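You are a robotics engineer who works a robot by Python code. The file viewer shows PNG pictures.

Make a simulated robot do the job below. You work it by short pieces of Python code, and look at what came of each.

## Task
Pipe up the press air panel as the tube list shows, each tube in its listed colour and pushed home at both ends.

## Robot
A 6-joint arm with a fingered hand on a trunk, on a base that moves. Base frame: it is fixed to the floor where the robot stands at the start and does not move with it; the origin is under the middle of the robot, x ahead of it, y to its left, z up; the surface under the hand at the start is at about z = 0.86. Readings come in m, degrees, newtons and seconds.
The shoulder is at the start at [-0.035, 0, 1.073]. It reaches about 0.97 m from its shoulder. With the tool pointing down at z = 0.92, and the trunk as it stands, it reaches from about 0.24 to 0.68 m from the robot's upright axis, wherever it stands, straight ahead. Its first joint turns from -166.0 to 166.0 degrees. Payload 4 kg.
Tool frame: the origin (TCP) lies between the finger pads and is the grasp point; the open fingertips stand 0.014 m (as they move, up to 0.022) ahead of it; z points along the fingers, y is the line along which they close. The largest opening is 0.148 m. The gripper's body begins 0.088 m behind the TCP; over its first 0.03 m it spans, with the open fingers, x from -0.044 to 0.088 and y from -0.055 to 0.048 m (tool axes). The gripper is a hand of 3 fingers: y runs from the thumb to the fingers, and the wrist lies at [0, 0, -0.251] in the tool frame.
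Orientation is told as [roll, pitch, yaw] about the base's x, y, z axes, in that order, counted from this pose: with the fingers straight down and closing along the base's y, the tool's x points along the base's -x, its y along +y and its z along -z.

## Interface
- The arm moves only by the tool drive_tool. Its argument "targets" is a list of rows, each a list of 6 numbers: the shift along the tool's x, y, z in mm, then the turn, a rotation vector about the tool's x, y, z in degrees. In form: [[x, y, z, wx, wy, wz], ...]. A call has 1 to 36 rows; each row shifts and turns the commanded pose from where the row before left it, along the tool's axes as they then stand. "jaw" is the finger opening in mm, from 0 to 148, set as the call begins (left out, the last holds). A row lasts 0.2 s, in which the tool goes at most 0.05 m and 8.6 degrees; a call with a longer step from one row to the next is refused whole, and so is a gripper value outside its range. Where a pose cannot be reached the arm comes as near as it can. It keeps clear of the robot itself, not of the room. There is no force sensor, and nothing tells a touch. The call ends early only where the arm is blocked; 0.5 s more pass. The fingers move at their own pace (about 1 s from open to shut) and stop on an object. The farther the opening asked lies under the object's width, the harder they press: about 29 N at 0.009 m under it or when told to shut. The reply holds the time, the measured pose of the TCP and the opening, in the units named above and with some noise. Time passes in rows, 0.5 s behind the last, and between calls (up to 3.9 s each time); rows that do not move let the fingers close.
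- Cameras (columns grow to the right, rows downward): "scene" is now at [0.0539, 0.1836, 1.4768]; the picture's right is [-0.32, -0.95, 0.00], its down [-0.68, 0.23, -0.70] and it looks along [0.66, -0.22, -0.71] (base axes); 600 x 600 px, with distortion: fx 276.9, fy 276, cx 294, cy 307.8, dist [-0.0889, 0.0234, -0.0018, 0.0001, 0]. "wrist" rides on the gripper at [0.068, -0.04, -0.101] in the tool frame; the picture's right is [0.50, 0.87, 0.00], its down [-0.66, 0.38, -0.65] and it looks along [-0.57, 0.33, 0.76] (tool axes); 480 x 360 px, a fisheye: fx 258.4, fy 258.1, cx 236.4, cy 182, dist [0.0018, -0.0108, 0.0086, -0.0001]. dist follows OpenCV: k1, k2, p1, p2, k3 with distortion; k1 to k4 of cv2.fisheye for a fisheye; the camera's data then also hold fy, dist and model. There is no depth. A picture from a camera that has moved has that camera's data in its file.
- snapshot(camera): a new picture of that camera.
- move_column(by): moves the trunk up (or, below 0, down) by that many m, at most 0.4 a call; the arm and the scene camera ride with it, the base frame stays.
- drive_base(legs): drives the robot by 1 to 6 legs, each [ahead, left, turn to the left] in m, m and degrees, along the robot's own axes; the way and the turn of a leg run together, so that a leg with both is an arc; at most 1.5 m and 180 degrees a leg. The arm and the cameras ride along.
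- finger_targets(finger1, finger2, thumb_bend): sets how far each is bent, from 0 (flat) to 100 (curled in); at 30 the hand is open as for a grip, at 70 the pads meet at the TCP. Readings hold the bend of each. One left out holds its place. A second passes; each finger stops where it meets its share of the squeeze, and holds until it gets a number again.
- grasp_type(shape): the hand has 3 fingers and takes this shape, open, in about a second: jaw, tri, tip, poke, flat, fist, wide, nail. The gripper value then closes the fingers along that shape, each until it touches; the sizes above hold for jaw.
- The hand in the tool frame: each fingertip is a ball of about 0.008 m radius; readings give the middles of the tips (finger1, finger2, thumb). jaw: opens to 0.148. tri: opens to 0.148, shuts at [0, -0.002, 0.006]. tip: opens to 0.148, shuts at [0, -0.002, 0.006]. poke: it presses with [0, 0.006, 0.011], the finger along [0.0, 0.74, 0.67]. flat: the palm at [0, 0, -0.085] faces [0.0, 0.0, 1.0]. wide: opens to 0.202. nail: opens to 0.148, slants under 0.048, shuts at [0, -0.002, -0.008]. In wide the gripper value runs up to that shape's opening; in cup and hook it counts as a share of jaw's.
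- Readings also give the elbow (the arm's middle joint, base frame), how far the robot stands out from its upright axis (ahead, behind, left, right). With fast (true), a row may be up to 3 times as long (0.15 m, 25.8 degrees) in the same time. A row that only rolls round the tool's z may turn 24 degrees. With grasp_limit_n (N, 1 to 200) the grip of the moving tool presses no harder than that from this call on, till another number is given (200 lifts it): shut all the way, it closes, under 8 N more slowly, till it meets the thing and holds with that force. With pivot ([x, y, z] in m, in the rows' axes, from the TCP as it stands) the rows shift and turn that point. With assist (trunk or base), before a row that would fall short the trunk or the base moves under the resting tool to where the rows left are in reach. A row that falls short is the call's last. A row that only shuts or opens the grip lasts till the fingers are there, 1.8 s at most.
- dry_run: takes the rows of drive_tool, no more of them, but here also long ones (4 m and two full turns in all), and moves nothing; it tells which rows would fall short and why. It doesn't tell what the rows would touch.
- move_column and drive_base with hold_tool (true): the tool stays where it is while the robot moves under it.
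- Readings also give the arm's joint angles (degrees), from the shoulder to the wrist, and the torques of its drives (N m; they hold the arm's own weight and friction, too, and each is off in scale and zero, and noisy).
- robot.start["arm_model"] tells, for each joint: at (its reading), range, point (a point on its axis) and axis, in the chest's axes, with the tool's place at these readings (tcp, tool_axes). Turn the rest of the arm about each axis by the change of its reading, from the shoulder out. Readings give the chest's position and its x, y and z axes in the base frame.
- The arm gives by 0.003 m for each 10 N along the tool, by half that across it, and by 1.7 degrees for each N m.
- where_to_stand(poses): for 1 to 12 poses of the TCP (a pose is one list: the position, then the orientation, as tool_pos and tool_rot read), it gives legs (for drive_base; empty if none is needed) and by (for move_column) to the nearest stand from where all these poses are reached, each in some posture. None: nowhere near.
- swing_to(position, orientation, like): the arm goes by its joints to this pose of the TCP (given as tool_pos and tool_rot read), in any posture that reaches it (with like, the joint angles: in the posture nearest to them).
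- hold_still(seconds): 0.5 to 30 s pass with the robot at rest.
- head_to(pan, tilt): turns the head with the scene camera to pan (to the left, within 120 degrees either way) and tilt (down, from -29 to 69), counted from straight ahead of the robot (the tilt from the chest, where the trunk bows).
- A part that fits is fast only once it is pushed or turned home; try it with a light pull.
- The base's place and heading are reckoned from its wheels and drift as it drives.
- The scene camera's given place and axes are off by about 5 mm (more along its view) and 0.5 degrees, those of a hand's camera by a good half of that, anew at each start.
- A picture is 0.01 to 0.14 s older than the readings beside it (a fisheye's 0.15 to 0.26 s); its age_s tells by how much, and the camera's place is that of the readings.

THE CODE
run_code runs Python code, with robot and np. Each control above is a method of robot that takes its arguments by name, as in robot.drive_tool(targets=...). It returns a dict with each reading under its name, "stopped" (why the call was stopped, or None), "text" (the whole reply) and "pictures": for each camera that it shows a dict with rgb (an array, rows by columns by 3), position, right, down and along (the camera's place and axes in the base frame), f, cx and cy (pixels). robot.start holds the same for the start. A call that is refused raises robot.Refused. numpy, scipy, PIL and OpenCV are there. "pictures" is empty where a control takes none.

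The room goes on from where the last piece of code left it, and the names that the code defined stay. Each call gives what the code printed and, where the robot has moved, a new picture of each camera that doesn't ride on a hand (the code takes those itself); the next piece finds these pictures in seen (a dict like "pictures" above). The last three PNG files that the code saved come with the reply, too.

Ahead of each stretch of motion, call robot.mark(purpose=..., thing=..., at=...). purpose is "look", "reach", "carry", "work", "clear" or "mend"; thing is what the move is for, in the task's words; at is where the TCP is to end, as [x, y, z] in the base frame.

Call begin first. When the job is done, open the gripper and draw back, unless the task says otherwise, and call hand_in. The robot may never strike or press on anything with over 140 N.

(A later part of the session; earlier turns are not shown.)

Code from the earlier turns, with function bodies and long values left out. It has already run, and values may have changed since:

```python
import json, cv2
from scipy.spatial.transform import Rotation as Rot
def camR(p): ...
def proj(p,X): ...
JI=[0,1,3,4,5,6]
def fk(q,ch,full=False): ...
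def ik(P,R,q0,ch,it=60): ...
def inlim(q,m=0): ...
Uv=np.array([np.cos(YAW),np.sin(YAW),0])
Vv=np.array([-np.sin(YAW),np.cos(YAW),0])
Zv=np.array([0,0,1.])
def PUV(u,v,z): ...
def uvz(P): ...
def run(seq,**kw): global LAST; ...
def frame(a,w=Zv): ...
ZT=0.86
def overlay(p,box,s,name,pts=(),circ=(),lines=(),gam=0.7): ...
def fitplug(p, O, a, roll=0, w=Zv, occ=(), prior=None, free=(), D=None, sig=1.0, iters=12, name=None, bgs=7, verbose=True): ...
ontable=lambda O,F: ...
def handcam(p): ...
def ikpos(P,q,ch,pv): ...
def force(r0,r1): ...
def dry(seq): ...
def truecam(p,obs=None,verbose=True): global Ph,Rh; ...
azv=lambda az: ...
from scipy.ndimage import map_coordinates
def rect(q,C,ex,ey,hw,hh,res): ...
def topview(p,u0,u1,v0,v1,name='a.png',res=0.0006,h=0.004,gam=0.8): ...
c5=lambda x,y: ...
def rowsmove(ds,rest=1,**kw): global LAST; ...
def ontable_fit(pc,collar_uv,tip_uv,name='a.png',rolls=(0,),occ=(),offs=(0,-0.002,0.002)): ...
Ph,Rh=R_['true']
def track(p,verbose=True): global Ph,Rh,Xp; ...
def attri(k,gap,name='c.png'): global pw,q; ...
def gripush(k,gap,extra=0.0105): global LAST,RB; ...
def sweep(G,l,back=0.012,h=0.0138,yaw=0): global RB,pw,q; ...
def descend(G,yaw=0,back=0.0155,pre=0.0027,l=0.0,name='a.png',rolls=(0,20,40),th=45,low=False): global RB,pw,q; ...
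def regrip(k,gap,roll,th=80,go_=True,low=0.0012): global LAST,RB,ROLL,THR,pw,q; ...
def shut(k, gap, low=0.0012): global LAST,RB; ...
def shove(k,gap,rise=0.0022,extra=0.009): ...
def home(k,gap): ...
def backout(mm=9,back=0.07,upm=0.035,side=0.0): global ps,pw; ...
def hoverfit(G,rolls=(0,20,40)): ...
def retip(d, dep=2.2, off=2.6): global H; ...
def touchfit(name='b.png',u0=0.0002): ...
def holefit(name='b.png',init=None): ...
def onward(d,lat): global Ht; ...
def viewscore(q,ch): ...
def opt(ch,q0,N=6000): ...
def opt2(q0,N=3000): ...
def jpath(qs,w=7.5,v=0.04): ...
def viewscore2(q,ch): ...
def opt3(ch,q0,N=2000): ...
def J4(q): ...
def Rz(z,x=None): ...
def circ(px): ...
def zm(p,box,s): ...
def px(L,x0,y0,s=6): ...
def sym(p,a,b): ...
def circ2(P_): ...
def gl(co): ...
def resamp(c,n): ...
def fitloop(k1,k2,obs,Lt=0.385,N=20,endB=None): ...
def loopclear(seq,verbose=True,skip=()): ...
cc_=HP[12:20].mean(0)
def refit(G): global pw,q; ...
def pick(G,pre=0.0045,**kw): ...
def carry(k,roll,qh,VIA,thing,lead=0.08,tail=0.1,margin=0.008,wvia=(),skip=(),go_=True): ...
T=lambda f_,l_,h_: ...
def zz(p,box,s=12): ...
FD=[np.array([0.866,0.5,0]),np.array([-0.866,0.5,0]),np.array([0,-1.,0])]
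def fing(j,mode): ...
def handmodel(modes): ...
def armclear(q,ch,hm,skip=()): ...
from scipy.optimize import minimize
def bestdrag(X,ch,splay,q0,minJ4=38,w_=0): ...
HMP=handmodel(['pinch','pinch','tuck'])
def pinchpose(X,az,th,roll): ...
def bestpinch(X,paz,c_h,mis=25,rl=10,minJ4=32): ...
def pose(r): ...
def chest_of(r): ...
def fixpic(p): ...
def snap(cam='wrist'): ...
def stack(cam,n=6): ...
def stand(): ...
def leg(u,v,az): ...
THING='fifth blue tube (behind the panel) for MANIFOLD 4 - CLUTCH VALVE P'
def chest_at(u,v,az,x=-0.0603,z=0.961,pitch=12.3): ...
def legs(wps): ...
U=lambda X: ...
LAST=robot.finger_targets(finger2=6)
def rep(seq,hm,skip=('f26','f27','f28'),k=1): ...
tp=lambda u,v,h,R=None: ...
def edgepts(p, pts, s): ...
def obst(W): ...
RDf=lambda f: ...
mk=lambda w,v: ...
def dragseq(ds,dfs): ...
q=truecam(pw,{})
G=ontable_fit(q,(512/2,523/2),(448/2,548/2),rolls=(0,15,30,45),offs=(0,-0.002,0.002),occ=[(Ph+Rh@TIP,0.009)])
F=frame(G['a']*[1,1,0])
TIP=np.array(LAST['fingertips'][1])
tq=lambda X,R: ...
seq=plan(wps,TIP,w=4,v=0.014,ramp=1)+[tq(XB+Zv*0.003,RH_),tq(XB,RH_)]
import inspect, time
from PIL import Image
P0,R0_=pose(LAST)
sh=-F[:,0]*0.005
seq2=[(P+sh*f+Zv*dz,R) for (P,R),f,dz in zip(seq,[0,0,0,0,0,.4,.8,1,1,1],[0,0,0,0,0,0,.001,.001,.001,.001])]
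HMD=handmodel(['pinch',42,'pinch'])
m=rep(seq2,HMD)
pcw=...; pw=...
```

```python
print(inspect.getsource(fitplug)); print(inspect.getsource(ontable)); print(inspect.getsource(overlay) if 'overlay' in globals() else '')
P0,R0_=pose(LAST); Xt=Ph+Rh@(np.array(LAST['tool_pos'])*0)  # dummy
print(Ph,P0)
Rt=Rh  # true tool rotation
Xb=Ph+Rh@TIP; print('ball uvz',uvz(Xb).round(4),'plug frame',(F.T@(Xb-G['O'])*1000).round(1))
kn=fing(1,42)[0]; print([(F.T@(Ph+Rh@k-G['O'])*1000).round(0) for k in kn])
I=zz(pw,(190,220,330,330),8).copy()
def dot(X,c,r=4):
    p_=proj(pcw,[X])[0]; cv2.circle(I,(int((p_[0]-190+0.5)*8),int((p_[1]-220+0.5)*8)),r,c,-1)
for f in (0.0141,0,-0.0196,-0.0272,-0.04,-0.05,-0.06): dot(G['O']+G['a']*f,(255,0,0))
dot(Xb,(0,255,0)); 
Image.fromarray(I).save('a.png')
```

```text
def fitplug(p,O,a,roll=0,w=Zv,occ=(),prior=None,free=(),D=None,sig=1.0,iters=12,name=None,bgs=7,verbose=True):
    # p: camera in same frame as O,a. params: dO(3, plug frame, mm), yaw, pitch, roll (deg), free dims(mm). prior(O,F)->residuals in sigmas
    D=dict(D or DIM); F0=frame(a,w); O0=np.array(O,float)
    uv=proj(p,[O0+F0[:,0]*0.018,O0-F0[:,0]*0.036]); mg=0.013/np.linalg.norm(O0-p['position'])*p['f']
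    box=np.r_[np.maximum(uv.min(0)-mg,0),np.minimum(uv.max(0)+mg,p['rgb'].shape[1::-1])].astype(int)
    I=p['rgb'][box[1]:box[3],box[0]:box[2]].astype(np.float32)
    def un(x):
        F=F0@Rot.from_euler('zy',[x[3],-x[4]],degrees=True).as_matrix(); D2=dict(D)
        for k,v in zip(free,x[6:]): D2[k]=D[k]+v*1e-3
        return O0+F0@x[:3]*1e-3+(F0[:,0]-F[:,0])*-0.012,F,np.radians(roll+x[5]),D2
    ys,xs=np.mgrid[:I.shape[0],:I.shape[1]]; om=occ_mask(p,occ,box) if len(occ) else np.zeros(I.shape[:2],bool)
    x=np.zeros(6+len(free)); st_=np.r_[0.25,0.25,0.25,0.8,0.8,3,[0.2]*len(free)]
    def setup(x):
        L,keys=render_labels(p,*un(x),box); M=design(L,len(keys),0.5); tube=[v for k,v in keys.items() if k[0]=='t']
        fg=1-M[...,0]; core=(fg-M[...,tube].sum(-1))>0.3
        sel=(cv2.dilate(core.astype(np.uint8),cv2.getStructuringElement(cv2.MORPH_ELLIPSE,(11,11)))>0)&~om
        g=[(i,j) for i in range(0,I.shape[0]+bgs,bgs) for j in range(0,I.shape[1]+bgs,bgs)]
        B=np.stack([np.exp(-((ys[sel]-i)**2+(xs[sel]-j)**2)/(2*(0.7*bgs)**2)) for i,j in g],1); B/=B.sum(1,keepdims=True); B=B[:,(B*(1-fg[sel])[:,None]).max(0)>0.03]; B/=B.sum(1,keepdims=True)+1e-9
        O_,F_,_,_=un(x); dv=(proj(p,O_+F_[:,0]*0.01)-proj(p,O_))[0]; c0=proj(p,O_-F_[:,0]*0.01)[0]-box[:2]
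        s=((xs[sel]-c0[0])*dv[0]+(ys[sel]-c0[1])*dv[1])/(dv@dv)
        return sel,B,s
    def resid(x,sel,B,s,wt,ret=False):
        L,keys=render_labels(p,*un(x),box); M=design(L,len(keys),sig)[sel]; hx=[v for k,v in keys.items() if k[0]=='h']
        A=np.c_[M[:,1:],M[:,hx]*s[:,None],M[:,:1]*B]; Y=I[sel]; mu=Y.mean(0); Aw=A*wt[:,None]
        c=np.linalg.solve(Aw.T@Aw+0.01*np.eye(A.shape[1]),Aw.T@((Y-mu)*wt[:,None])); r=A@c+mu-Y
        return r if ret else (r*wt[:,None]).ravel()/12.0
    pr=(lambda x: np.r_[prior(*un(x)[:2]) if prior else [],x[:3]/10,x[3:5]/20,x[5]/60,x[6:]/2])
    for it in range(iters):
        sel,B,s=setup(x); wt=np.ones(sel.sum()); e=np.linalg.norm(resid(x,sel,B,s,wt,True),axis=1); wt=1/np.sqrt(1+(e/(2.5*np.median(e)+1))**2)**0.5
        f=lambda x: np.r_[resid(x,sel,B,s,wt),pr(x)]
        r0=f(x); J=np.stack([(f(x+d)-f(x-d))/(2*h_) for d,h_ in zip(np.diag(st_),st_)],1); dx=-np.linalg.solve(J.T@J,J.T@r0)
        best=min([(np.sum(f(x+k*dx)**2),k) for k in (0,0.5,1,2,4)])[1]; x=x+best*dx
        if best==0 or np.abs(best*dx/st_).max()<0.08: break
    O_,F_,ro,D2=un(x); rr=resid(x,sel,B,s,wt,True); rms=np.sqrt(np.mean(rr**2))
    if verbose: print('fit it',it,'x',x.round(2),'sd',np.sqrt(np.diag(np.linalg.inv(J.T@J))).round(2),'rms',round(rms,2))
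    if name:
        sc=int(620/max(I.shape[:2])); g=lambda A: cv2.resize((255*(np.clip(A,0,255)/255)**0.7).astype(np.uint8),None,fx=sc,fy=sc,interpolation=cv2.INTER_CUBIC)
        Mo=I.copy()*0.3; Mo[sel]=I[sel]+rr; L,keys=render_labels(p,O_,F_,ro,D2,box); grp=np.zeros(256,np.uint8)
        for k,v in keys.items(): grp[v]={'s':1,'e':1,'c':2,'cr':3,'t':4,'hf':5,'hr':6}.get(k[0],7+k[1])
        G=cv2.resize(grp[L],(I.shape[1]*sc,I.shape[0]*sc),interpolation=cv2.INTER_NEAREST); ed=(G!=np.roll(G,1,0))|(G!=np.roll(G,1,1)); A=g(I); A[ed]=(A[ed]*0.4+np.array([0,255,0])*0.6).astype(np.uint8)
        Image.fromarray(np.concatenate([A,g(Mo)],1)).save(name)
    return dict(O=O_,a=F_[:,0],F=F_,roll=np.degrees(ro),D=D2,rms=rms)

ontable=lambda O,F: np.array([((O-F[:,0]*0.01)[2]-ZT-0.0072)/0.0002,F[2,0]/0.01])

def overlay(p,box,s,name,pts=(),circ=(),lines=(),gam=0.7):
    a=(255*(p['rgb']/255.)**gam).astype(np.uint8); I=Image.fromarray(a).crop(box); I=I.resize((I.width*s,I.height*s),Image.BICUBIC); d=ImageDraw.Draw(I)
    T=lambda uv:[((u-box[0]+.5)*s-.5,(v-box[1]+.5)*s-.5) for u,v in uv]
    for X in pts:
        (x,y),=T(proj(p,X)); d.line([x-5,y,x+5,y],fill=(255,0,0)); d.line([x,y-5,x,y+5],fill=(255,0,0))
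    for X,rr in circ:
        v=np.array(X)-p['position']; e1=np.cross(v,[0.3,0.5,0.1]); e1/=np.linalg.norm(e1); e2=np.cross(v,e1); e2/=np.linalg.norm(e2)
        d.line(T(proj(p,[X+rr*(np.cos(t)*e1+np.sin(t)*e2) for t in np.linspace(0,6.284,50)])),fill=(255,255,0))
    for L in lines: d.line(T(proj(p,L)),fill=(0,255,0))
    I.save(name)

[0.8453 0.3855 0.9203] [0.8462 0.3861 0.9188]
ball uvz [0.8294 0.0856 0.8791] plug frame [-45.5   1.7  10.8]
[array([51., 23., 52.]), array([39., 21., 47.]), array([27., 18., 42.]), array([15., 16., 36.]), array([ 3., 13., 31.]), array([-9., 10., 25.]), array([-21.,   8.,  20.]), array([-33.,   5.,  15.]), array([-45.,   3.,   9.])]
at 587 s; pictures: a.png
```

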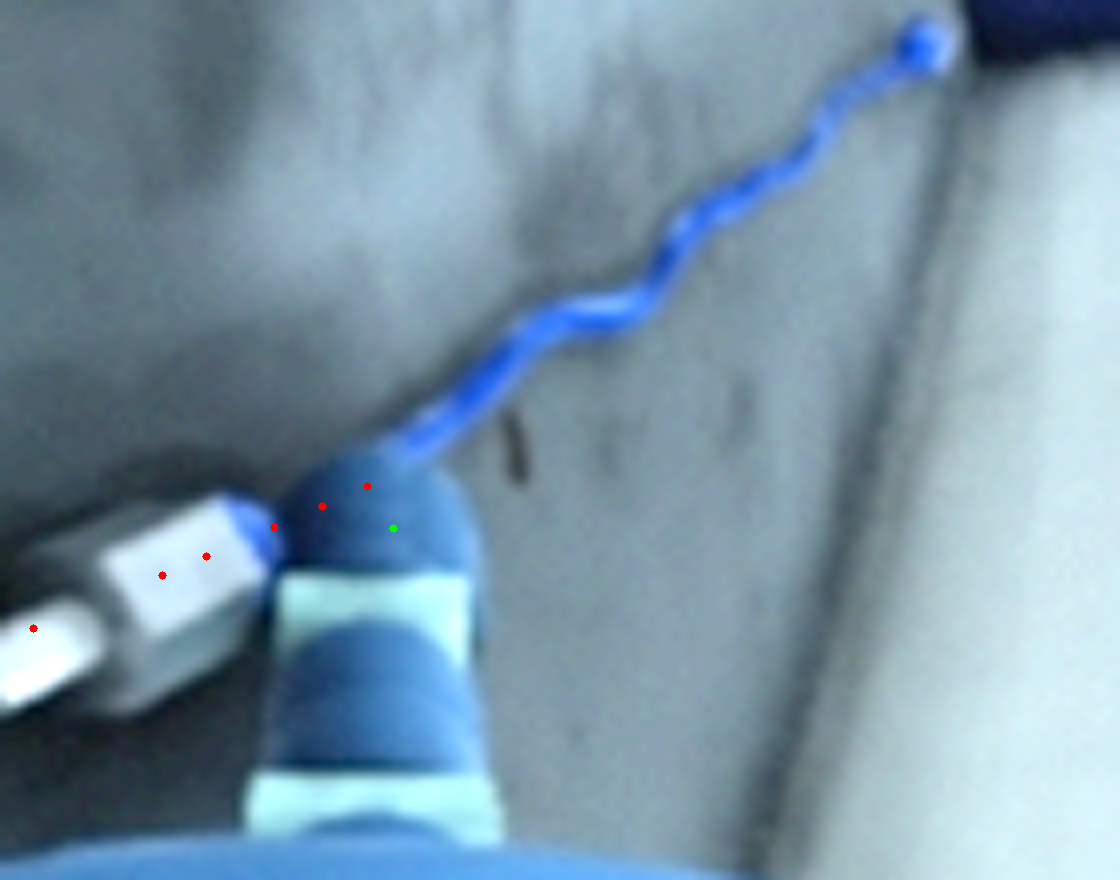

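```python
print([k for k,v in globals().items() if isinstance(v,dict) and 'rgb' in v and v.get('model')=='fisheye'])
print('cam',uvz(pcw['position']).round(3))
for k in [k for k,v in globals().items() if isinstance(v,dict) and 'rgb' in v and v.get('model')=='fisheye']:
    print(k,uvz(globals()[k]['position']).round(3))
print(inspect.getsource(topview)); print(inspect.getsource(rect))
```

```text
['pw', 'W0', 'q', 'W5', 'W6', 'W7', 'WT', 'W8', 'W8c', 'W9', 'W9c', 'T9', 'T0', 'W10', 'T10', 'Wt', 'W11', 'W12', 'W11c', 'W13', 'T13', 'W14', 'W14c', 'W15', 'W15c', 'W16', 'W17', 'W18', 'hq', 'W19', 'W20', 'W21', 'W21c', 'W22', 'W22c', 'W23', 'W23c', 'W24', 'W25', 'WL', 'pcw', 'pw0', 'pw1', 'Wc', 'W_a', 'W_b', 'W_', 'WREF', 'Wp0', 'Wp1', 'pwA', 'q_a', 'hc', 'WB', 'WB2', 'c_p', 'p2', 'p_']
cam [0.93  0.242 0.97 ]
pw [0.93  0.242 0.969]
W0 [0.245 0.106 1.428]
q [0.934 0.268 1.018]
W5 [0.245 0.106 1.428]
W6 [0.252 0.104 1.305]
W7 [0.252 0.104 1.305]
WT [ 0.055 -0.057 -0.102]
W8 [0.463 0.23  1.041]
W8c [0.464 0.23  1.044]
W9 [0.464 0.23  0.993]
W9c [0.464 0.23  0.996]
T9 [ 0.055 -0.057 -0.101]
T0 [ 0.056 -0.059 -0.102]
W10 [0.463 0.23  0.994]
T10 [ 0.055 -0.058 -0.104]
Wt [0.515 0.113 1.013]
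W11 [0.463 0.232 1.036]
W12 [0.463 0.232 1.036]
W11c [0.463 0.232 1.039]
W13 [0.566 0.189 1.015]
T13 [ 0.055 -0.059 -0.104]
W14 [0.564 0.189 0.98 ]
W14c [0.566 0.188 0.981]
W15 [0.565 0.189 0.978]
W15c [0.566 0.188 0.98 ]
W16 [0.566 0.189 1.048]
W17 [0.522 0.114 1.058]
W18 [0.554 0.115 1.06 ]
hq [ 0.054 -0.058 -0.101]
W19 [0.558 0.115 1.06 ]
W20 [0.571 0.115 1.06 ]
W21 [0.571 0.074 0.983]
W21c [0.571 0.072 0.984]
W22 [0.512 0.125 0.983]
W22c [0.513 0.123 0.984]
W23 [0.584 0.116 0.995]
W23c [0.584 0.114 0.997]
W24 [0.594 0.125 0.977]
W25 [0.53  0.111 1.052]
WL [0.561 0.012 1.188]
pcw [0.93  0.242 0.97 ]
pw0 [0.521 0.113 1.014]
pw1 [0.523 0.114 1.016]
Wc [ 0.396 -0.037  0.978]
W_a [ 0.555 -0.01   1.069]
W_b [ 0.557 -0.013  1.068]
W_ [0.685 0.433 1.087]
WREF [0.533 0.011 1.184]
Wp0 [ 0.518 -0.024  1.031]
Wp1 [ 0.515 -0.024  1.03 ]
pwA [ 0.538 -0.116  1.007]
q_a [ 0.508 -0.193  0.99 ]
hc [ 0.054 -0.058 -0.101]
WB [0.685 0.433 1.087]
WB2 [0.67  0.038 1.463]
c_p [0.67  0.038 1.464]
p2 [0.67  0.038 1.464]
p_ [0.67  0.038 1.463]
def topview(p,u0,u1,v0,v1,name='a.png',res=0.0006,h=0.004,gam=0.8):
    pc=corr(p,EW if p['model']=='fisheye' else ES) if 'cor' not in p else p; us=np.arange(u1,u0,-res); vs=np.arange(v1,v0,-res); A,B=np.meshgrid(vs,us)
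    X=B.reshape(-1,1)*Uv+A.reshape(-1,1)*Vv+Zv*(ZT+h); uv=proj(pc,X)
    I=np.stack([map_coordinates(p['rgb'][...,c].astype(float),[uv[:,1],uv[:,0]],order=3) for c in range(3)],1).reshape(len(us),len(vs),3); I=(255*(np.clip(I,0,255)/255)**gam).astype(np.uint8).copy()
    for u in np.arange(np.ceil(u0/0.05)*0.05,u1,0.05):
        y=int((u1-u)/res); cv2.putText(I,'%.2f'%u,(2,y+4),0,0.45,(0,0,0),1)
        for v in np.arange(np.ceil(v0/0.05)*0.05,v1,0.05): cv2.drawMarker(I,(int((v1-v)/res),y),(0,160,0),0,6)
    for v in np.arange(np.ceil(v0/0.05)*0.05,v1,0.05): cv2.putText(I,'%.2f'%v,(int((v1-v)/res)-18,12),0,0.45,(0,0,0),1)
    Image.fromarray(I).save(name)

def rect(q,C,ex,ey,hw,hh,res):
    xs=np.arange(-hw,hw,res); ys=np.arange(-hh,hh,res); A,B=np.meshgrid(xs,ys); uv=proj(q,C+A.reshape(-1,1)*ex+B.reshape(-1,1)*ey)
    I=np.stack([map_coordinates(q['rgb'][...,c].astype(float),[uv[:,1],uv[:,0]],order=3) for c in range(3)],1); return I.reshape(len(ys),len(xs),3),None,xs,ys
at 587 s; pictures: none, as the robot has not moved
```

```python
def tv2(p,u0,u1,v0,v1,res=0.00025,h=0.0):
    us=np.arange(u1,u0,-res); vs=np.arange(v1,v0,-res); A,B=np.meshgrid(vs,us)
    X=B.reshape(-1,1)*Uv+A.reshape(-1,1)*Vv+Zv*(ZT+h); uv=proj(p,X)
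    I=np.stack([map_coordinates(p['rgb'][...,c].astype(float),[uv[:,1],uv[:,0]],order=3) for c in range(3)],1).reshape(len(us),len(vs),3)
    I=(255*np.clip(I/np.percentile(I,99.5),0,1)**0.8).astype(np.uint8).copy()
    for u in np.arange(np.ceil(u0/0.02)*0.02,u1,0.02):
        y=int((u1-u)/res); cv2.putText(I,'%.2f'%u,(2,y+4),0,0.45,(255,255,0),1)
        for v in np.arange(np.ceil(v0/0.02)*0.02,v1,0.02): cv2.drawMarker(I,(int((v1-v)/res),y),(0,200,0),0,6)
    for v in np.arange(np.ceil(v0/0.02)*0.02,v1,0.02): cv2.putText(I,'%.2f'%v,(int((v1-v)/res)-18,12),0,0.45,(255,255,0),1)
    return I
Image.fromarray(np.concatenate([tv2(q,.76,.89,-.04,.18),tv2(pcw,.76,.89,-.04,.18)],0)).save('a.png')
```

```text
at 587 s; pictures: a.png
```

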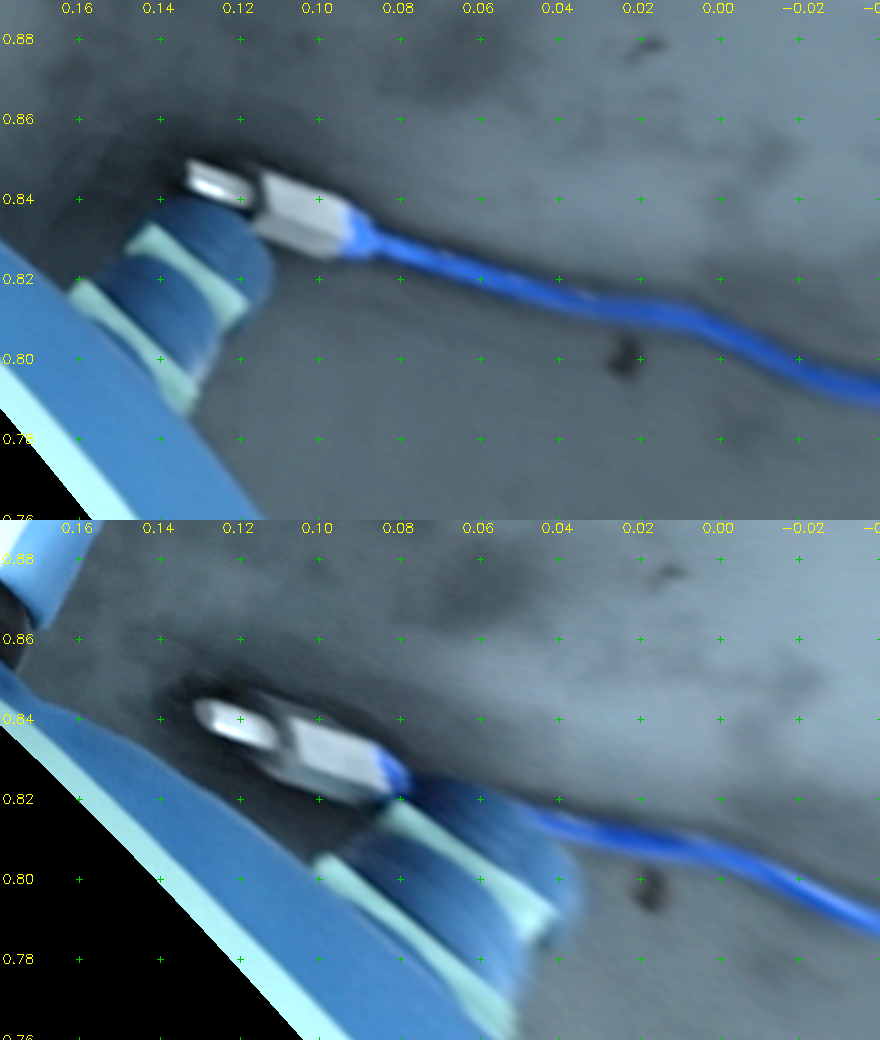

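```python
a_=azv(71); l_=azv(161)
RB=LAST
robot.mark(purpose='work',thing=THING,at=(pose(LAST)[0]+a_*0.02).round(3).tolist())
rowsmove([-l_*0.002-a_*0.002-Zv*0.001,-Zv*0.002,-Zv*0.0012],rest=0)
print('F',force(RB,LAST),LAST['fingertips'][1]); 
pw1=stack('wrist',4); I1=zz(pw1,(190,230,300,320),7)
P0,R0_=pose(LAST); print(uvz(P0+R0_@TIP).round(4))
Image.fromarray(I1).save('a.png')
```

```text
F [-0.9  1.8 -1.5] [-0.0919, 0.0532, -0.0081]
[0.8303 0.0833 0.8749]
at 589 s; pictures: scene, a.png
```

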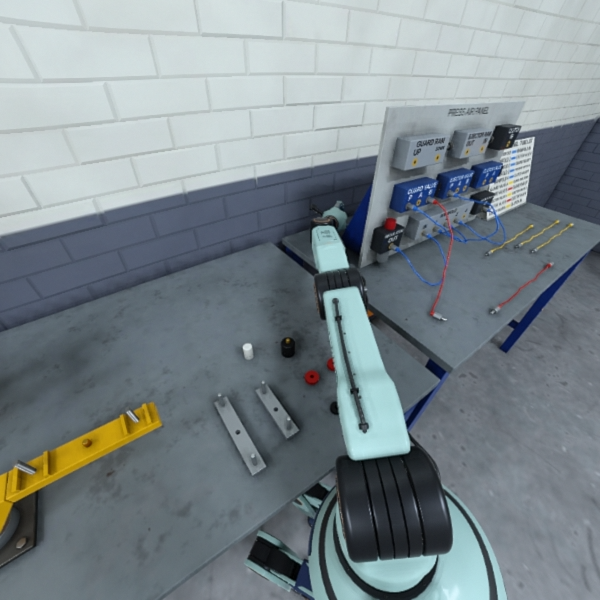

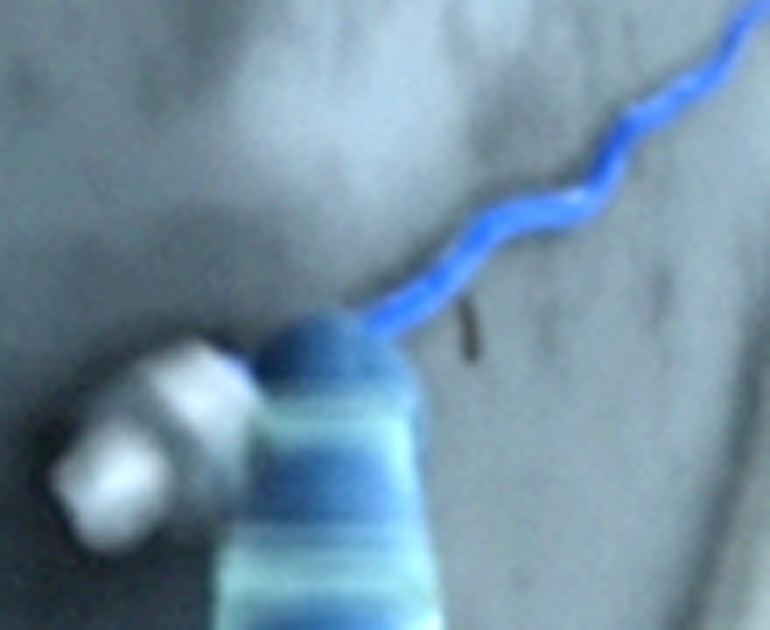

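```python
pw=stack('wrist',6); pcw=truecam(pw)
Image.fromarray(zz(pw,(190,230,300,320),8)).save('a.png')
print(LAST['fingertips'],LAST['bend'])
```

```text
rings [] true-read uvz mm [ 0.9 -0.2 -0.3] deg 0.37
[[0.0174, 0.009, 0.006], [-0.0919, 0.0532, -0.0081], [0.0008, -0.0193, 0.0054]] [64.0, 7.0, 64.0]
at 590 s; pictures: a.png
```

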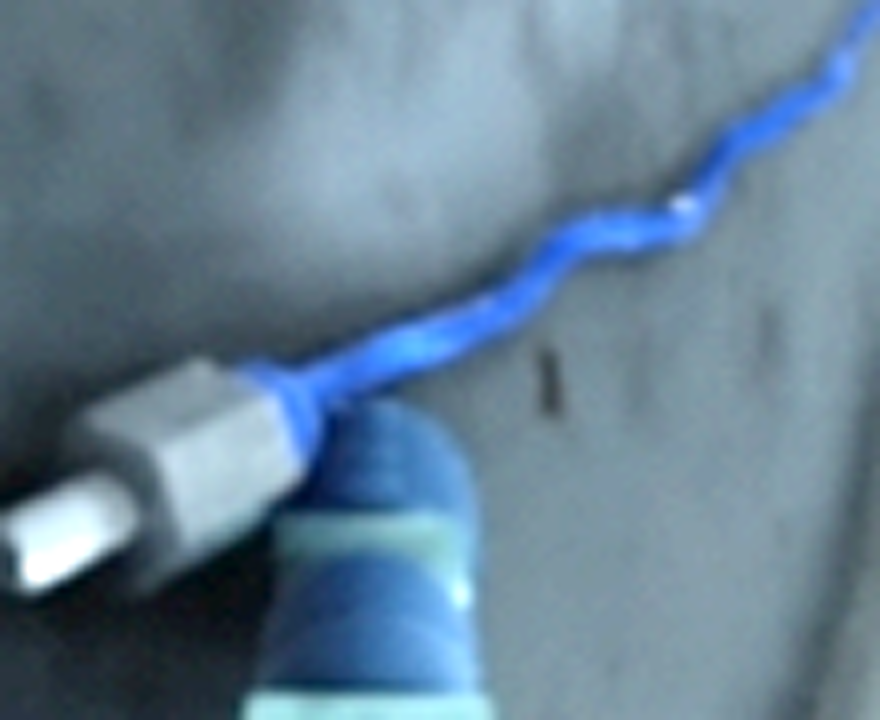

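```python
ch=chest_of(LAST)
def anypinch(X,c_h,azs=np.arange(-110,-29,10),ths=(15,20,25,30,35,40,50),rolls=(-15,0,15),minJ4=20):
    out=[]
    for az in azs:
        for th in ths:
            for roll in rolls:
                P,R=pinchpose(X,az,th,roll); Wr=P-R[:,2]*0.251
                if np.linalg.norm(Wr-(c_h[0]+c_h[1][:,0]*0.03))>0.735: continue
                q_,e=ik(P,R,[52,53,41,150,-57,72],c_h,60)
                if e>1e-3 or q_[2]<minJ4 or not inlim(q_,3): continue
                c,who=armclear(q_,c_h,HMP,('f15','f16','f17','f18','f25','f26','f27','f28','f14','f24')); out.append((round(float(c),3),int(az),th,roll,q_.round().tolist(),who))
    return sorted(out,key=lambda o:-o[0])[:1]
t0=time.time()
for v in (0.12,0.16,0.20):
    for u in (0.86,0.89,0.92,0.95):
        print(u,v,anypinch(PUV(u,v,ZT+0.007),ch))
    print(time.time()-t0)
```

```text
0.86 0.12 []
0.89 0.12 []
0.92 0.12 []
0.95 0.12 []
0.7115793228149414
0.86 0.16 [(-0.015, -50, 50, -15, [61.0, 60.0, 36.0, 153.0, -35.0, 31.0], ('f11', 'gusset'))]
0.89 0.16 []
0.92 0.16 []
0.95 0.16 []
1.874547004699707
0.86 0.2 [(-0.001, -90, 50, 15, [56.0, 64.0, 26.0, 143.0, -54.0, 87.0], ('f17', 'gusset'))]
0.89 0.2 [(0.007, -80, 50, 15, [57.0, 66.0, 22.0, 149.0, -48.0, 76.0], ('cam', 'gusset'))]
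0.92 0.2 []
0.95 0.2 []
3.7474660873413086
at 590 s; pictures: none, as the robot has not moved
```

```python
print(FD, cc_)
RZ=Rot.from_euler('z',120,degrees=True).as_matrix()
print(RZ@FD[0],RZ@FD[1],RZ@FD[2])
HMM=handmodel(['tuck','pinch','pinch'])
def mpose(X,az,th,roll,mir=True):
    P,R=pinchpose(X,az,th,roll)
    return (P,R@RZ.T) if mir else (P,R)
SKM=('f25','f26','f27','f28','f24','th4','th5','th6','th7','th8')
def anypinch2(X,c_h,mir=True,azs=np.arange(-100,-29,10),ths=(20,25,30,35,40,50),rolls=(-15,0,15),minJ4=15,n=1):
    out=[]; hm_=HMM if mir else HMP; sk=SKM if mir else ('f15','f16','f17','f18','f25','f26','f27','f28','f14','f24')
    for az in azs:
        for th in ths:
            for roll in rolls:
                P,R=mpose(X,az,th,roll,mir); Wr=P-R[:,2]*0.251
                if np.linalg.norm(Wr-(c_h[0]+c_h[1][:,0]*0.03))>0.745: continue
                for q0_ in ([58,60,36,130,-35,-60],[58,60,36,130,-35,60],[58,60,36,-40,35,120],[58,60,36,-40,35,-120],[30,70,36,100,-50,-60]):
                    q_,e=ik(P,R,q0_,c_h,60)
                    if e>1e-3 or q_[2]<minJ4 or not inlim(q_,3): continue
                    c,who=armclear(q_,c_h,hm_,sk); out.append((round(float(c),3),int(az),th,roll,q_.round().tolist(),who)); break
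    return sorted(out,key=lambda o:-o[0])[:n]
t0=time.time()
for v in (0.12,0.16):
    for u in (0.86,0.89,0.92):
        print(u,v,anypinch2(PUV(u,v,ZT+0.007),ch),anypinch2(PUV(u,v,ZT+0.007),ch,False))
    print(time.time()-t0)
```

```text
[array([0.866, 0.5  , 0.   ]), array([-0.866,  0.5  ,  0.   ]), array([ 0., -1.,  0.])] [ 0.077  -0.0437 -0.1123]
[-0.866  0.5    0.   ] [-0. -1.  0.] [0.866 0.5   0.   ]
0.86 0.12 [(-0.035, -70, 50, 15, [66.0, 67.0, 24.0, -15.0, 37.0, 113.0], ('body-0.12', 'gusset'))] [(-0.035, -70, 50, 15, [66.0, 67.0, 24.0, -15.0, 37.0, -127.0], ('body-0.12', 'gusset'))]
0.89 0.12 [] []
0.92 0.12 [] []
7.890106439590454
0.86 0.16 [(-0.015, -50, 50, -15, [61.0, 60.0, 36.0, 153.0, -35.0, -89.0], ('f21', 'gusset'))] [(-0.015, -50, 50, -15, [61.0, 60.0, 36.0, 153.0, -35.0, 31.0], ('f11', 'gusset'))]
0.89 0.16 [(-0.005, -40, 50, -15, [63.0, 65.0, 27.0, -13.0, 34.0, 71.0], ('palm', 'gusset'))] [(-0.005, -40, 50, -15, [63.0, 65.0, 27.0, -13.0, 34.0, -169.0], ('palm', 'gusset'))]
0.92 0.16 [] []
23.644720315933228
at 590 s; pictures: none, as the robot has not moved
```

```python
t0=time.time()
for v in (0.10,0.13,0.16):
    for u in (0.85,0.88,0.91):
        X=PUV(u,v,ZT+0.009)
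        print(u,v,anypinch2(X,ch,True,ths=(55,60,65,70),rolls=(-10,0,10),azs=np.arange(-90,-39,10)),anypinch2(X,ch,False,ths=(55,60,65,70),rolls=(-10,0,10),azs=np.arange(-90,-39,10)))
    print(time.time()-t0)
```

```text
0.85 0.1 [(-0.029, -80, 70, 10, [60.0, 74.0, 20.0, 119.0, -43.0, -26.0], ('body-0.12', 'gusset'))] [(-0.029, -80, 70, 10, [60.0, 74.0, 20.0, 119.0, -43.0, 94.0], ('body-0.12', 'gusset'))]
0.88 0.1 [(-0.025, -70, 70, 10, [61.0, 73.0, 22.0, 121.0, -32.0, -31.0], ('body-0.12', 'gusset'))] [(-0.025, -70, 70, 10, [61.0, 73.0, 22.0, 121.0, -32.0, 89.0], ('body-0.12', 'gusset'))]
0.91 0.1 [(-0.029, -50, 70, 0, [65.0, 73.0, 24.0, 140.0, -14.0, -65.0], ('body-0.15', 'gusset'))] [(-0.029, -50, 70, 0, [65.0, 73.0, 24.0, 140.0, -14.0, 55.0], ('body-0.15', 'gusset'))]
27.277263402938843
0.85 0.13 [(-0.013, -80, 65, 10, [59.0, 65.0, 34.0, 121.0, -41.0, -24.0], ('f22', 'gusset'))] [(-0.015, -70, 65, 10, [61.0, 58.0, 49.0, 111.0, -26.0, 103.0], ('camarm', 'gusset'))]
0.88 0.13 [(-0.014, -70, 60, 10, [61.0, 68.0, 26.0, 141.0, -34.0, -48.0], ('f20', 'gusset'))] [(-0.014, -60, 65, -10, [60.0, 66.0, 33.0, 125.0, -30.0, 66.0], ('palm', 'gusset'))]
0.91 0.13 [(-0.003, -50, 65, -10, [62.0, 69.0, 26.0, 139.0, -23.0, -73.0], ('palm', 'gusset'))] [(-0.003, -50, 65, -10, [62.0, 69.0, 26.0, 139.0, -23.0, 47.0], ('palm', 'gusset'))]
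51.48202729225159
0.85 0.16 [(-0.012, -70, 65, -10, [57.0, 60.0, 43.0, 116.0, -40.0, -39.0], ('f23', 'gusset'))] [(-0.012, -70, 65, -10, [57.0, 60.0, 43.0, 116.0, -40.0, 81.0], ('f13', 'gusset'))]
0.88 0.16 [(-0.008, -60, 55, -10, [59.0, 70.0, 17.0, 148.0, -45.0, -77.0], ('f23', 'gusset'))] [(-0.008, -60, 55, -10, [59.0, 70.0, 17.0, 148.0, -45.0, 43.0], ('cam', 'gusset'))]
0.91 0.16 [(0.013, -60, 65, -10, [57.0, 73.0, 17.0, 132.0, -38.0, -63.0], ('f23', 'gusset'))] [(0.008, -50, 60, -10, [60.0, 66.0, 30.0, 145.0, -28.0, 42.0], ('cam', 'gusset'))]
66.96998691558838
at 590 s; pictures: none, as the robot has not moved
```

```python
def stackm(n=16):
    L=[snap('wrist') for i in range(n)]; p=dict(L[-1]); p['rgb']=np.mean([x['rgb'].astype(float) for x in L],0).round().astype(np.uint8)
    p['position']=np.mean([x['position'] for x in L],0); Rm=Rot.from_matrix([camR(x) for x in L]); M=Rm.mean().as_matrix()
    print('pose noise mm',(np.std([x['position'] for x in L],0)*1000).round(2),'deg',np.degrees((Rm*Rm.mean().inv()).magnitude()).mean().round(3))
    p['right'],p['down'],p['along']=(M.T if np.allclose(camR(L[0])[:,0],L[0]['right'],atol=1e-2) else M); return p
pw=stackm(); pcw=truecam(pw)
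Gn=ontable_fit(pcw,(190+310/8,230+405/8),(190+10/8,230+555/8),rolls=(0,30),name='a.png')
flat=lambda O,F: np.array([F[2,0]/0.02])
Gf=fitplug(pcw,Gn['O'],Gn['a'],Gn['roll'],prior=flat,bgs=10,name='b.png',iters=20)
print(uvz(Gf['O']),Gf['roll'],uvz(Gf['a']))
print('ball',uvz(Ph+Rh@np.array(LAST['fingertips'][1])))
```

```text
pose noise mm [0. 0. 0.] deg 0.0
rings [] true-read uvz mm [ 0.9 -0.2 -0.3] deg 0.37
O uvz [0.85   0.1214 0.8682] az 74.6 init az 71.4 roll 11 rms 3.6
fit it 3 x [-1.49  0.38 -1.03 -0.36 -0.74 -0.15] sd [0.38 0.15 0.27 0.31 0.34 1.07] rms 3.53
[0.8493 0.12   0.867 ] 10.745182652326525 [ 0.2711  0.962  -0.0321]
ball [0.8335 0.0821 0.8726]
at 590 s; pictures: a.png, b.png
```

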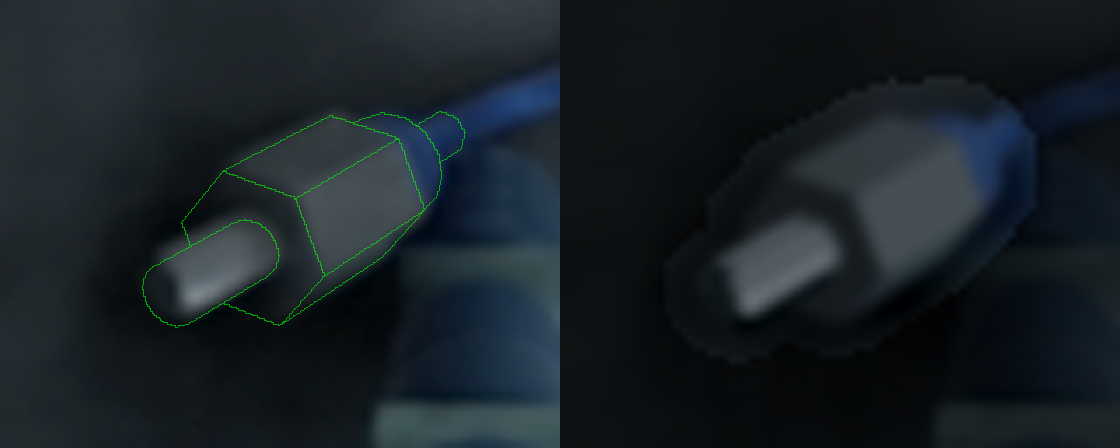

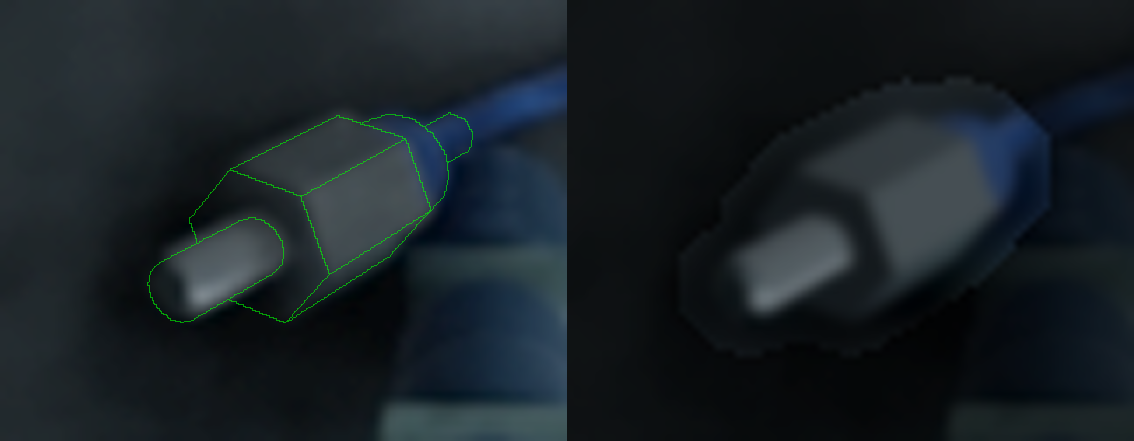

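```python
hq_=handcam(pw); tipT=np.array(LAST['fingertips'][1])
overlay(hq_,(200,250,280,330),12,'a.png',pts=[tipT],circ=[(tipT,0.008),(TIP,0.008)],gam=0.45)
overlay(hq_,(150,100,330,200),6,'b.png',circ=[(np.array(LAST['fingertips'][0]),0.008),(np.array(LAST['fingertips'][2]),0.008)],gam=0.45)
print(np.linalg.norm(tipT-hq_['position']))
```

```text
0.20711811233036517
at 590 s; pictures: a.png, b.png
```

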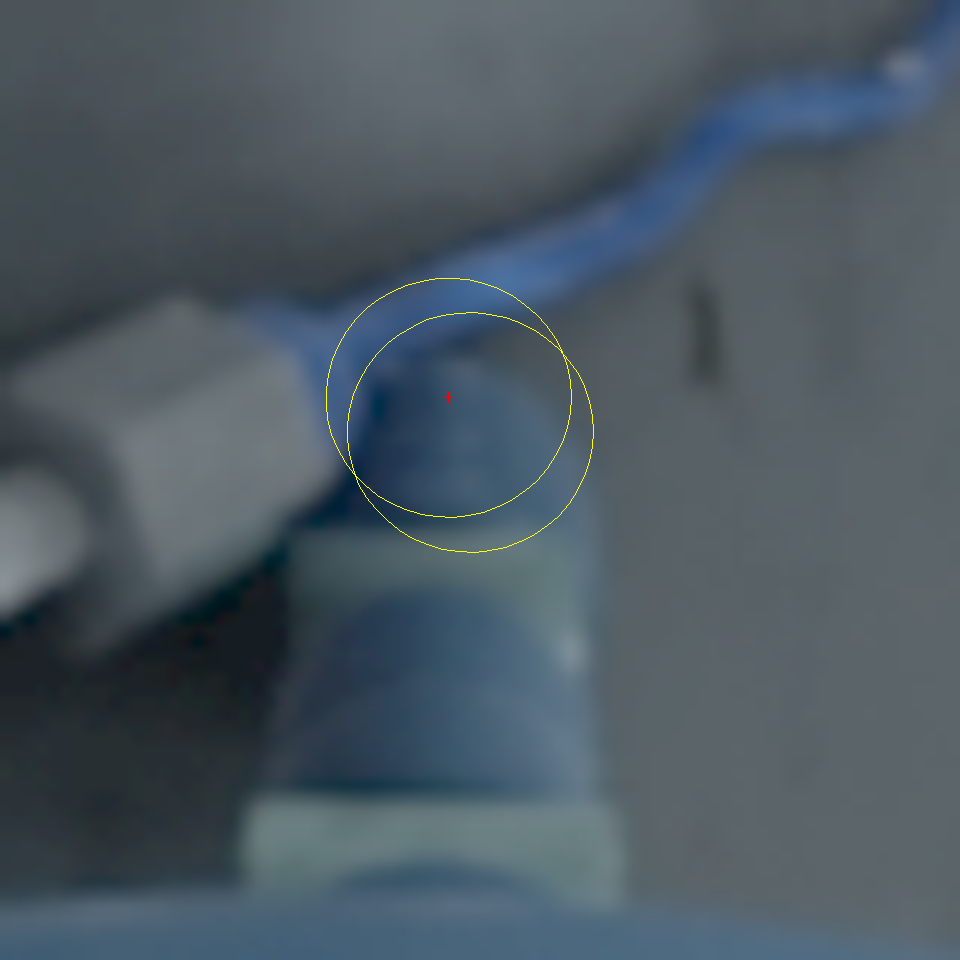

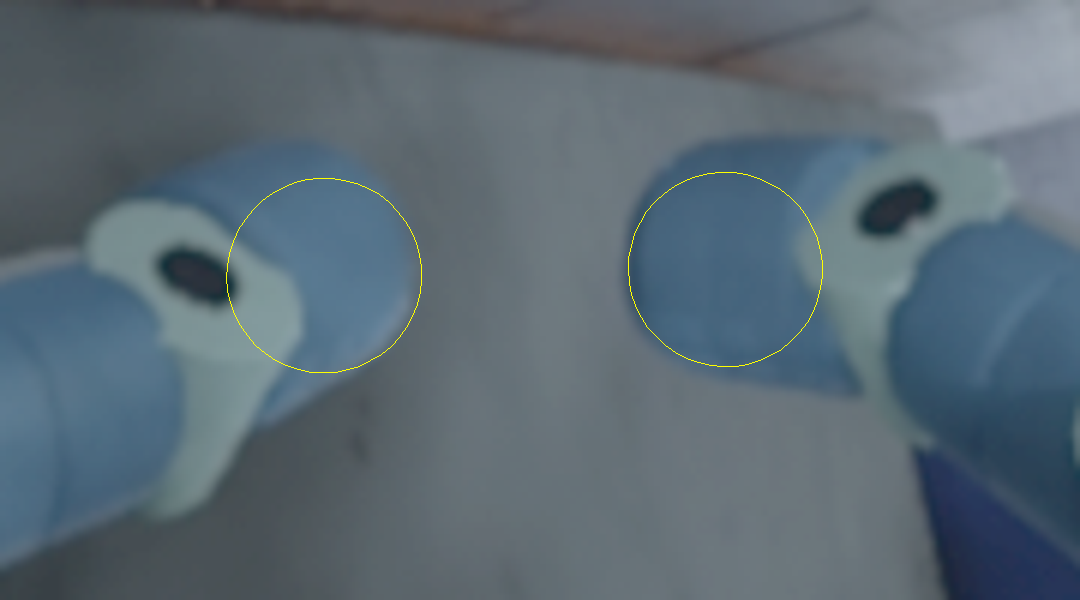

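```python
TIP2=TIP+np.array([-0.866*0.0016,0.5*0.0016,-0.0017])
kn=fing(1,43)[0]; fd=(kn[-1]-kn[0]); fd/=np.linalg.norm(fd); HMD=handmodel(['pinch',43,'pinch'])
def steep(X,q0,cmin=0.014,j4=24,wc=0.0006):
    def J(x):
        q_=ikpos(X,np.r_[q0[:3],x],ch,TIP2); P,R=fk(q_,ch); e=np.linalg.norm(P+R@TIP2-X); c,who=armclear(q_,ch,HMD,('f27','f28','f26')); d=uvz(R@fd); sl=np.degrees(np.arcsin(-d[2])); hd=np.degrees(np.arctan2(-d[1],-d[0]))
        return -0.001*min(sl,60)-0.0005*min(hd,115)+8*max(0,cmin-c)+20*e+0.01*max(0,j4-q_[2])+wc*0.2*np.abs(x-q0[3:]).sum(),q_,c,who,sl,hd
    r=minimize(lambda x:J(x)[0],np.array(q0[3:],float),method='Nelder-Mead',options=dict(maxfev=300,xatol=0.2,fatol=1e-5,initial_simplex=np.array(q0[3:],float)+np.r_[np.zeros((1,3)),np.eye(3)*10])); return J(r.x)
qq=np.array(LAST['joint angles'])[JI]; WP=[]
for u,v in [(.833,.082),(.85,.10),(.865,.118),(.88,.137),(.89,.16),(.895,.19),(.895,.23)]:
    _,qq,c,who,sl,hd=steep(PUV(u,v,ZT+0.0095),qq); WP.append(qq); print(u,v,qq.round(),round(c,3),who,'slope',round(sl),'base az',round(hd))
```

```text
0.833 0.082 [ 61.  72.  24.  98. -21. -24.] 0.006 ('body-0.12', 'gusset') slope 27 base az 82
0.85 0.1 [ 62.  69.  24. 112. -19. -14.] 0.014 ('body-0.15', 'gusset') slope 43 base az 92
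0.865 0.118 [ 63.  67.  24. 127. -17. -14.] 0.014 ('body-0.15', 'gusset') slope 53 base az 104
0.88 0.137 [ 64.  67.  24. 139. -17. -14.] 0.014 ('body-0.15', 'gusset') slope 58 base az 119
0.89 0.16 [ 63.  64.  27. 141. -17. -13.] 0.029 ('body-0.12', 'gusset') slope 60 base az 123
0.895 0.19 [ 61.  61.  32. 141. -17. -13.] 0.032 ('th7', 'wall') slope 62 base az 123
0.895 0.23 [ 59.  56.  40. 141. -17. -13.] 0.027 ('th7', 'wall') slope 65 base az 122
at 590 s; pictures: none, as the robot has not moved
```

```python
def ballpath(pts,qs,step=0.004,wmax=3.0):
    # pts: true ball positions, qs: wrist triples; starts at the present pose
    ch=chest_of(LAST); q_=np.array(LAST['joint angles'])[JI]; P0,R0_=pose(LAST); Pm,Rm=fk(q_,ch); X0=P0+R0_@TIP2; off=X0-(Ph+Rh@TIP2); R_prev=R0_; Xp_=X0; out=[]
    for X,w in zip(pts,qs):
        q_=ikpos(X,np.r_[q_[:3],w],ch,TIP2); R1=fk(q_,ch)[1]@Rm.T@R0_; X1=X+off; rv_=Rot.from_matrix(R1@R_prev.T).as_rotvec()
        n=int(max(1,np.ceil(np.linalg.norm(X1-Xp_)/step),np.ceil(np.degrees(np.linalg.norm(rv_))/wmax)))
        for f in np.arange(1,n+1)/n:
            R=Rot.from_rotvec(rv_*f).as_matrix()@R_prev; out.append((Xp_+(X1-Xp_)*f-R@TIP2,R))
        R_prev=R1; Xp_=X1
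    return out
def lookball(name='a.png',box=(170,220,310,330),s=7):
    global pw,pcw
    pw=stack('wrist',6); pcw=truecam(pw,verbose=False); Image.fromarray(zz(pw,box,s)).save(name); print('ball',uvz(Ph+Rh@np.array(LAST['fingertips'][1])).round(4),LAST['fingertips'][1],'F',force(RB,LAST))
Xb=uvz(Ph+Rh@TIP2); print(Xb)
q_now=np.array(LAST['joint angles'])[JI]
sq=ballpath([PUV(Xb[0]+0.001,Xb[1]+0.001,ZT+0.0105),PUV(.85,.099,ZT+0.0105)],[q_now[3:],WP[1][3:]])
m=rep(sq,HMD)
```

```text
[0.8293 0.0839 0.8736]
[0.831 0.084 0.873] [ 60.  73.  23.  98. -23. -28.] 0.008 ('body-0.12', 'gusset') 
[0.833 0.086 0.873] [ 60.  72.  23. 100. -23. -28.] 0.01 ('body-0.12', 'gusset') 
[0.835 0.087 0.873] [ 60.  72.  23. 102. -23. -27.] 0.011 ('body-0.12', 'gusset') 
[0.837 0.088 0.873] [ 60.  72.  23. 104. -22. -26.] 0.012 ('body-0.12', 'gusset') 
[0.839 0.09  0.873] [ 61.  72.  23. 105. -22. -24.] 0.013 ('body-0.12', 'gusset') 
[0.841 0.091 0.873] [ 61.  71.  23. 107. -21. -23.] 0.014 ('body-0.12', 'gusset') 
[0.843 0.093 0.873] [ 61.  71.  23. 108. -21. -21.] 0.014 ('body-0.12', 'gusset') 
[0.845 0.094 0.873] [ 61.  70.  23. 109. -20. -19.] 0.014 ('body-0.12', 'gusset') 
[0.847 0.095 0.873] [ 62.  70.  24. 109. -20. -17.] 0.014 ('body-0.12', 'gusset') 
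[0.849 0.097 0.874] [ 62.  69.  24. 110. -19. -15.] 0.014 ('body-0.12', 'gusset') 
[0.851 0.098 0.874] [ 62.  69.  25. 110. -19. -13.] 0.013 ('body-0.15', 'gusset')
at 590 s; pictures: none, as the robot has not moved
```

```python
RB=LAST
robot.mark(purpose='work',thing=THING,at=sq[-1][0].round(3).tolist())
if dry(sq): run(sq+[sq[-1]])
lookball()
```

```text
t 592.5 err mm [ 2.1  0.5 -2. ] deg 0.48 q [62.1, 71.2, 0.0, 19.9, 116.9, -20.0, -19.0]
ball [0.8503 0.099  0.8714] [-0.0945, 0.0546, -0.011] F [ 1.7 -2.7  2. ]
at 593 s; pictures: scene, a.png
```

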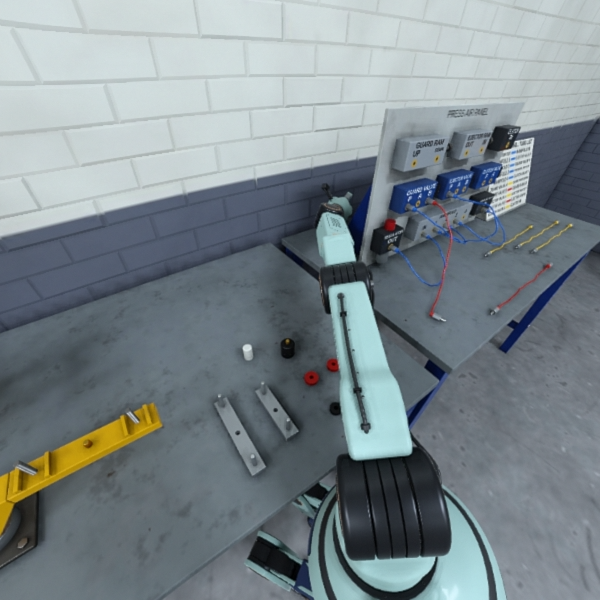

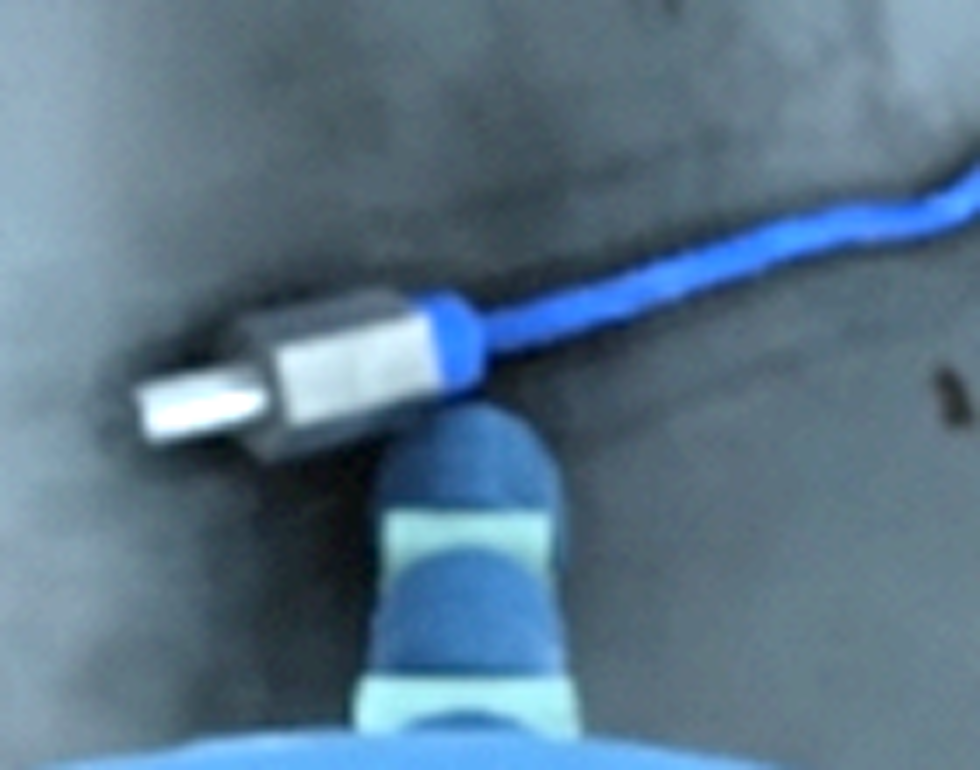

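```python
TIP2=np.array(LAST['fingertips'][1])
def fitG(c,t,box=(170,220,310,330),s=7):
    global G,F
    G=ontable_fit(pcw,(box[0]+c[0]/s,box[1]+c[1]/s),(box[0]+t[0]/s,box[1]+t[1]/s),rolls=(0,30),name='b.png'); F=frame(G['a']*[1,1,0]); print('ball in plug frame',(F.T@(Ph+Rh@np.array(LAST['fingertips'][1])-G['O'])*1000).round(1))
fitG((480,338),(140,412))
Image.fromarray(tv2(pcw,.78,.92,-.06,.19,res=0.0003,h=0.004)).save('a.png')
```

```text
O uvz [0.8743 0.1129 0.8682] az 64.8 init az 64.0 roll -7 rms 2.6
ball in plug frame [-22.9  15.8   3.2]
at 593 s; pictures: b.png, a.png
```

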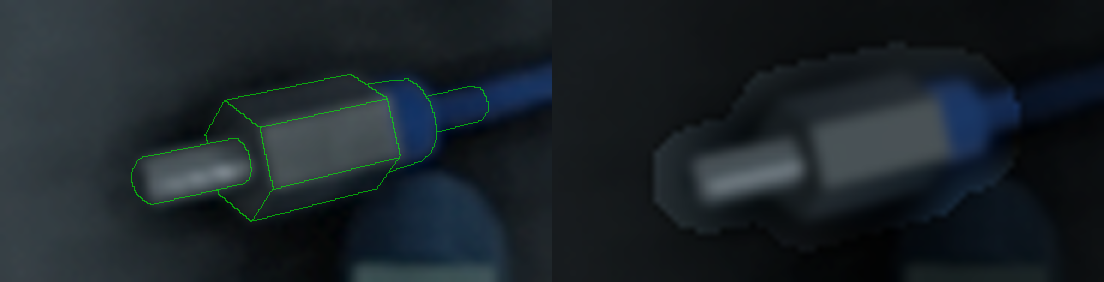

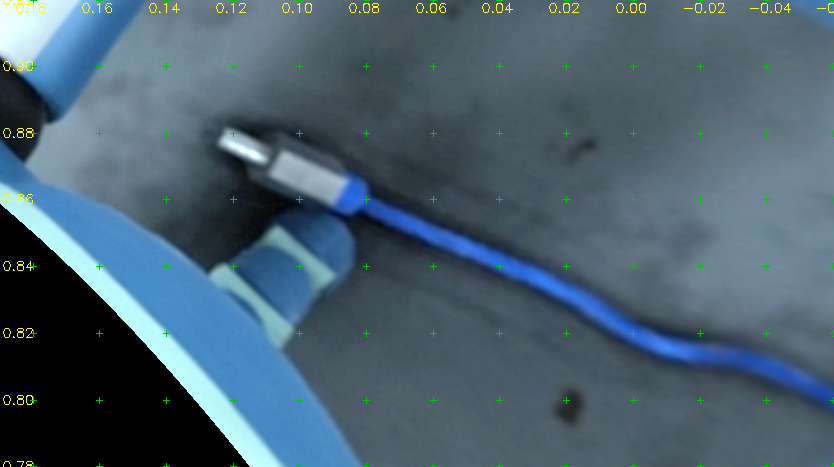

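```python
def PF(f,l,h): 
    X=G['O']+F[:,0]*f+F[:,1]*l; X[2]=ZT+0.0072+h; return X
qq=np.array(LAST['joint angles'])[JI]
_,qa,c,who,sl,hd=steep(PF(-0.010,0,0.013),qq,cmin=0.014,j4=23); print(qa.round(),c,who,sl,hd)
w0=qq[3:]; w1=qa[3:]
sq=ballpath([PF(-0.021,0.017,0.012),PF(-0.015,0.010,0.019),PF(-0.010,0.0005,0.019)],[w0*.7+w1*.3,w0*.35+w1*.65,w1],step=0.008,wmax=4)
m=rep(sq,HMD)
```

```text
[ 64.  68.  23. 123. -13. -17.] 0.014000386908366143 ('body-0.15', 'gusset') 47.885985326861004 103.53521682172723
[0.853 0.1   0.876] [ 62.  70.  21. 119. -20. -20.] 0.015 ('body-0.15', 'gusset') 
[0.853 0.101 0.88 ] [ 63.  69.  22. 121. -19. -21.] 0.015 ('body-0.15', 'gusset') 
[0.857 0.102 0.884] [ 63.  69.  22. 122. -18. -20.] 0.016 ('body-0.15', 'gusset') 
[0.862 0.103 0.887] [ 63.  68.  22. 123. -16. -20.] 0.017 ('body-0.15', 'gusset') 
[0.867 0.103 0.887] [ 64.  69.  21. 124. -15. -20.] 0.017 ('body-0.15', 'gusset') 
[0.872 0.104 0.887] [ 64.  70.  20. 126. -14. -20.] 0.017 ('body-0.15', 'gusset')
at 593 s; pictures: none, as the robot has not moved
```

```python
robot.mark(purpose='reach',thing=THING,at=sq[-1][0].round(3).tolist())
if dry(sq): run(sq+[sq[-1]]*2)
RB=LAST; lookball()
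```

```text
t 594.3 err mm [-2.   1.2  1.5] deg 0.39 q [63.9, 68.1, 0.0, 23.2, 122.7, -13.0, -16.6]
ball [0.8707 0.1036 0.8869] [-0.0945, 0.0545, -0.011] F [0. 0. 0.]
at 594 s; pictures: scene, a.png
```

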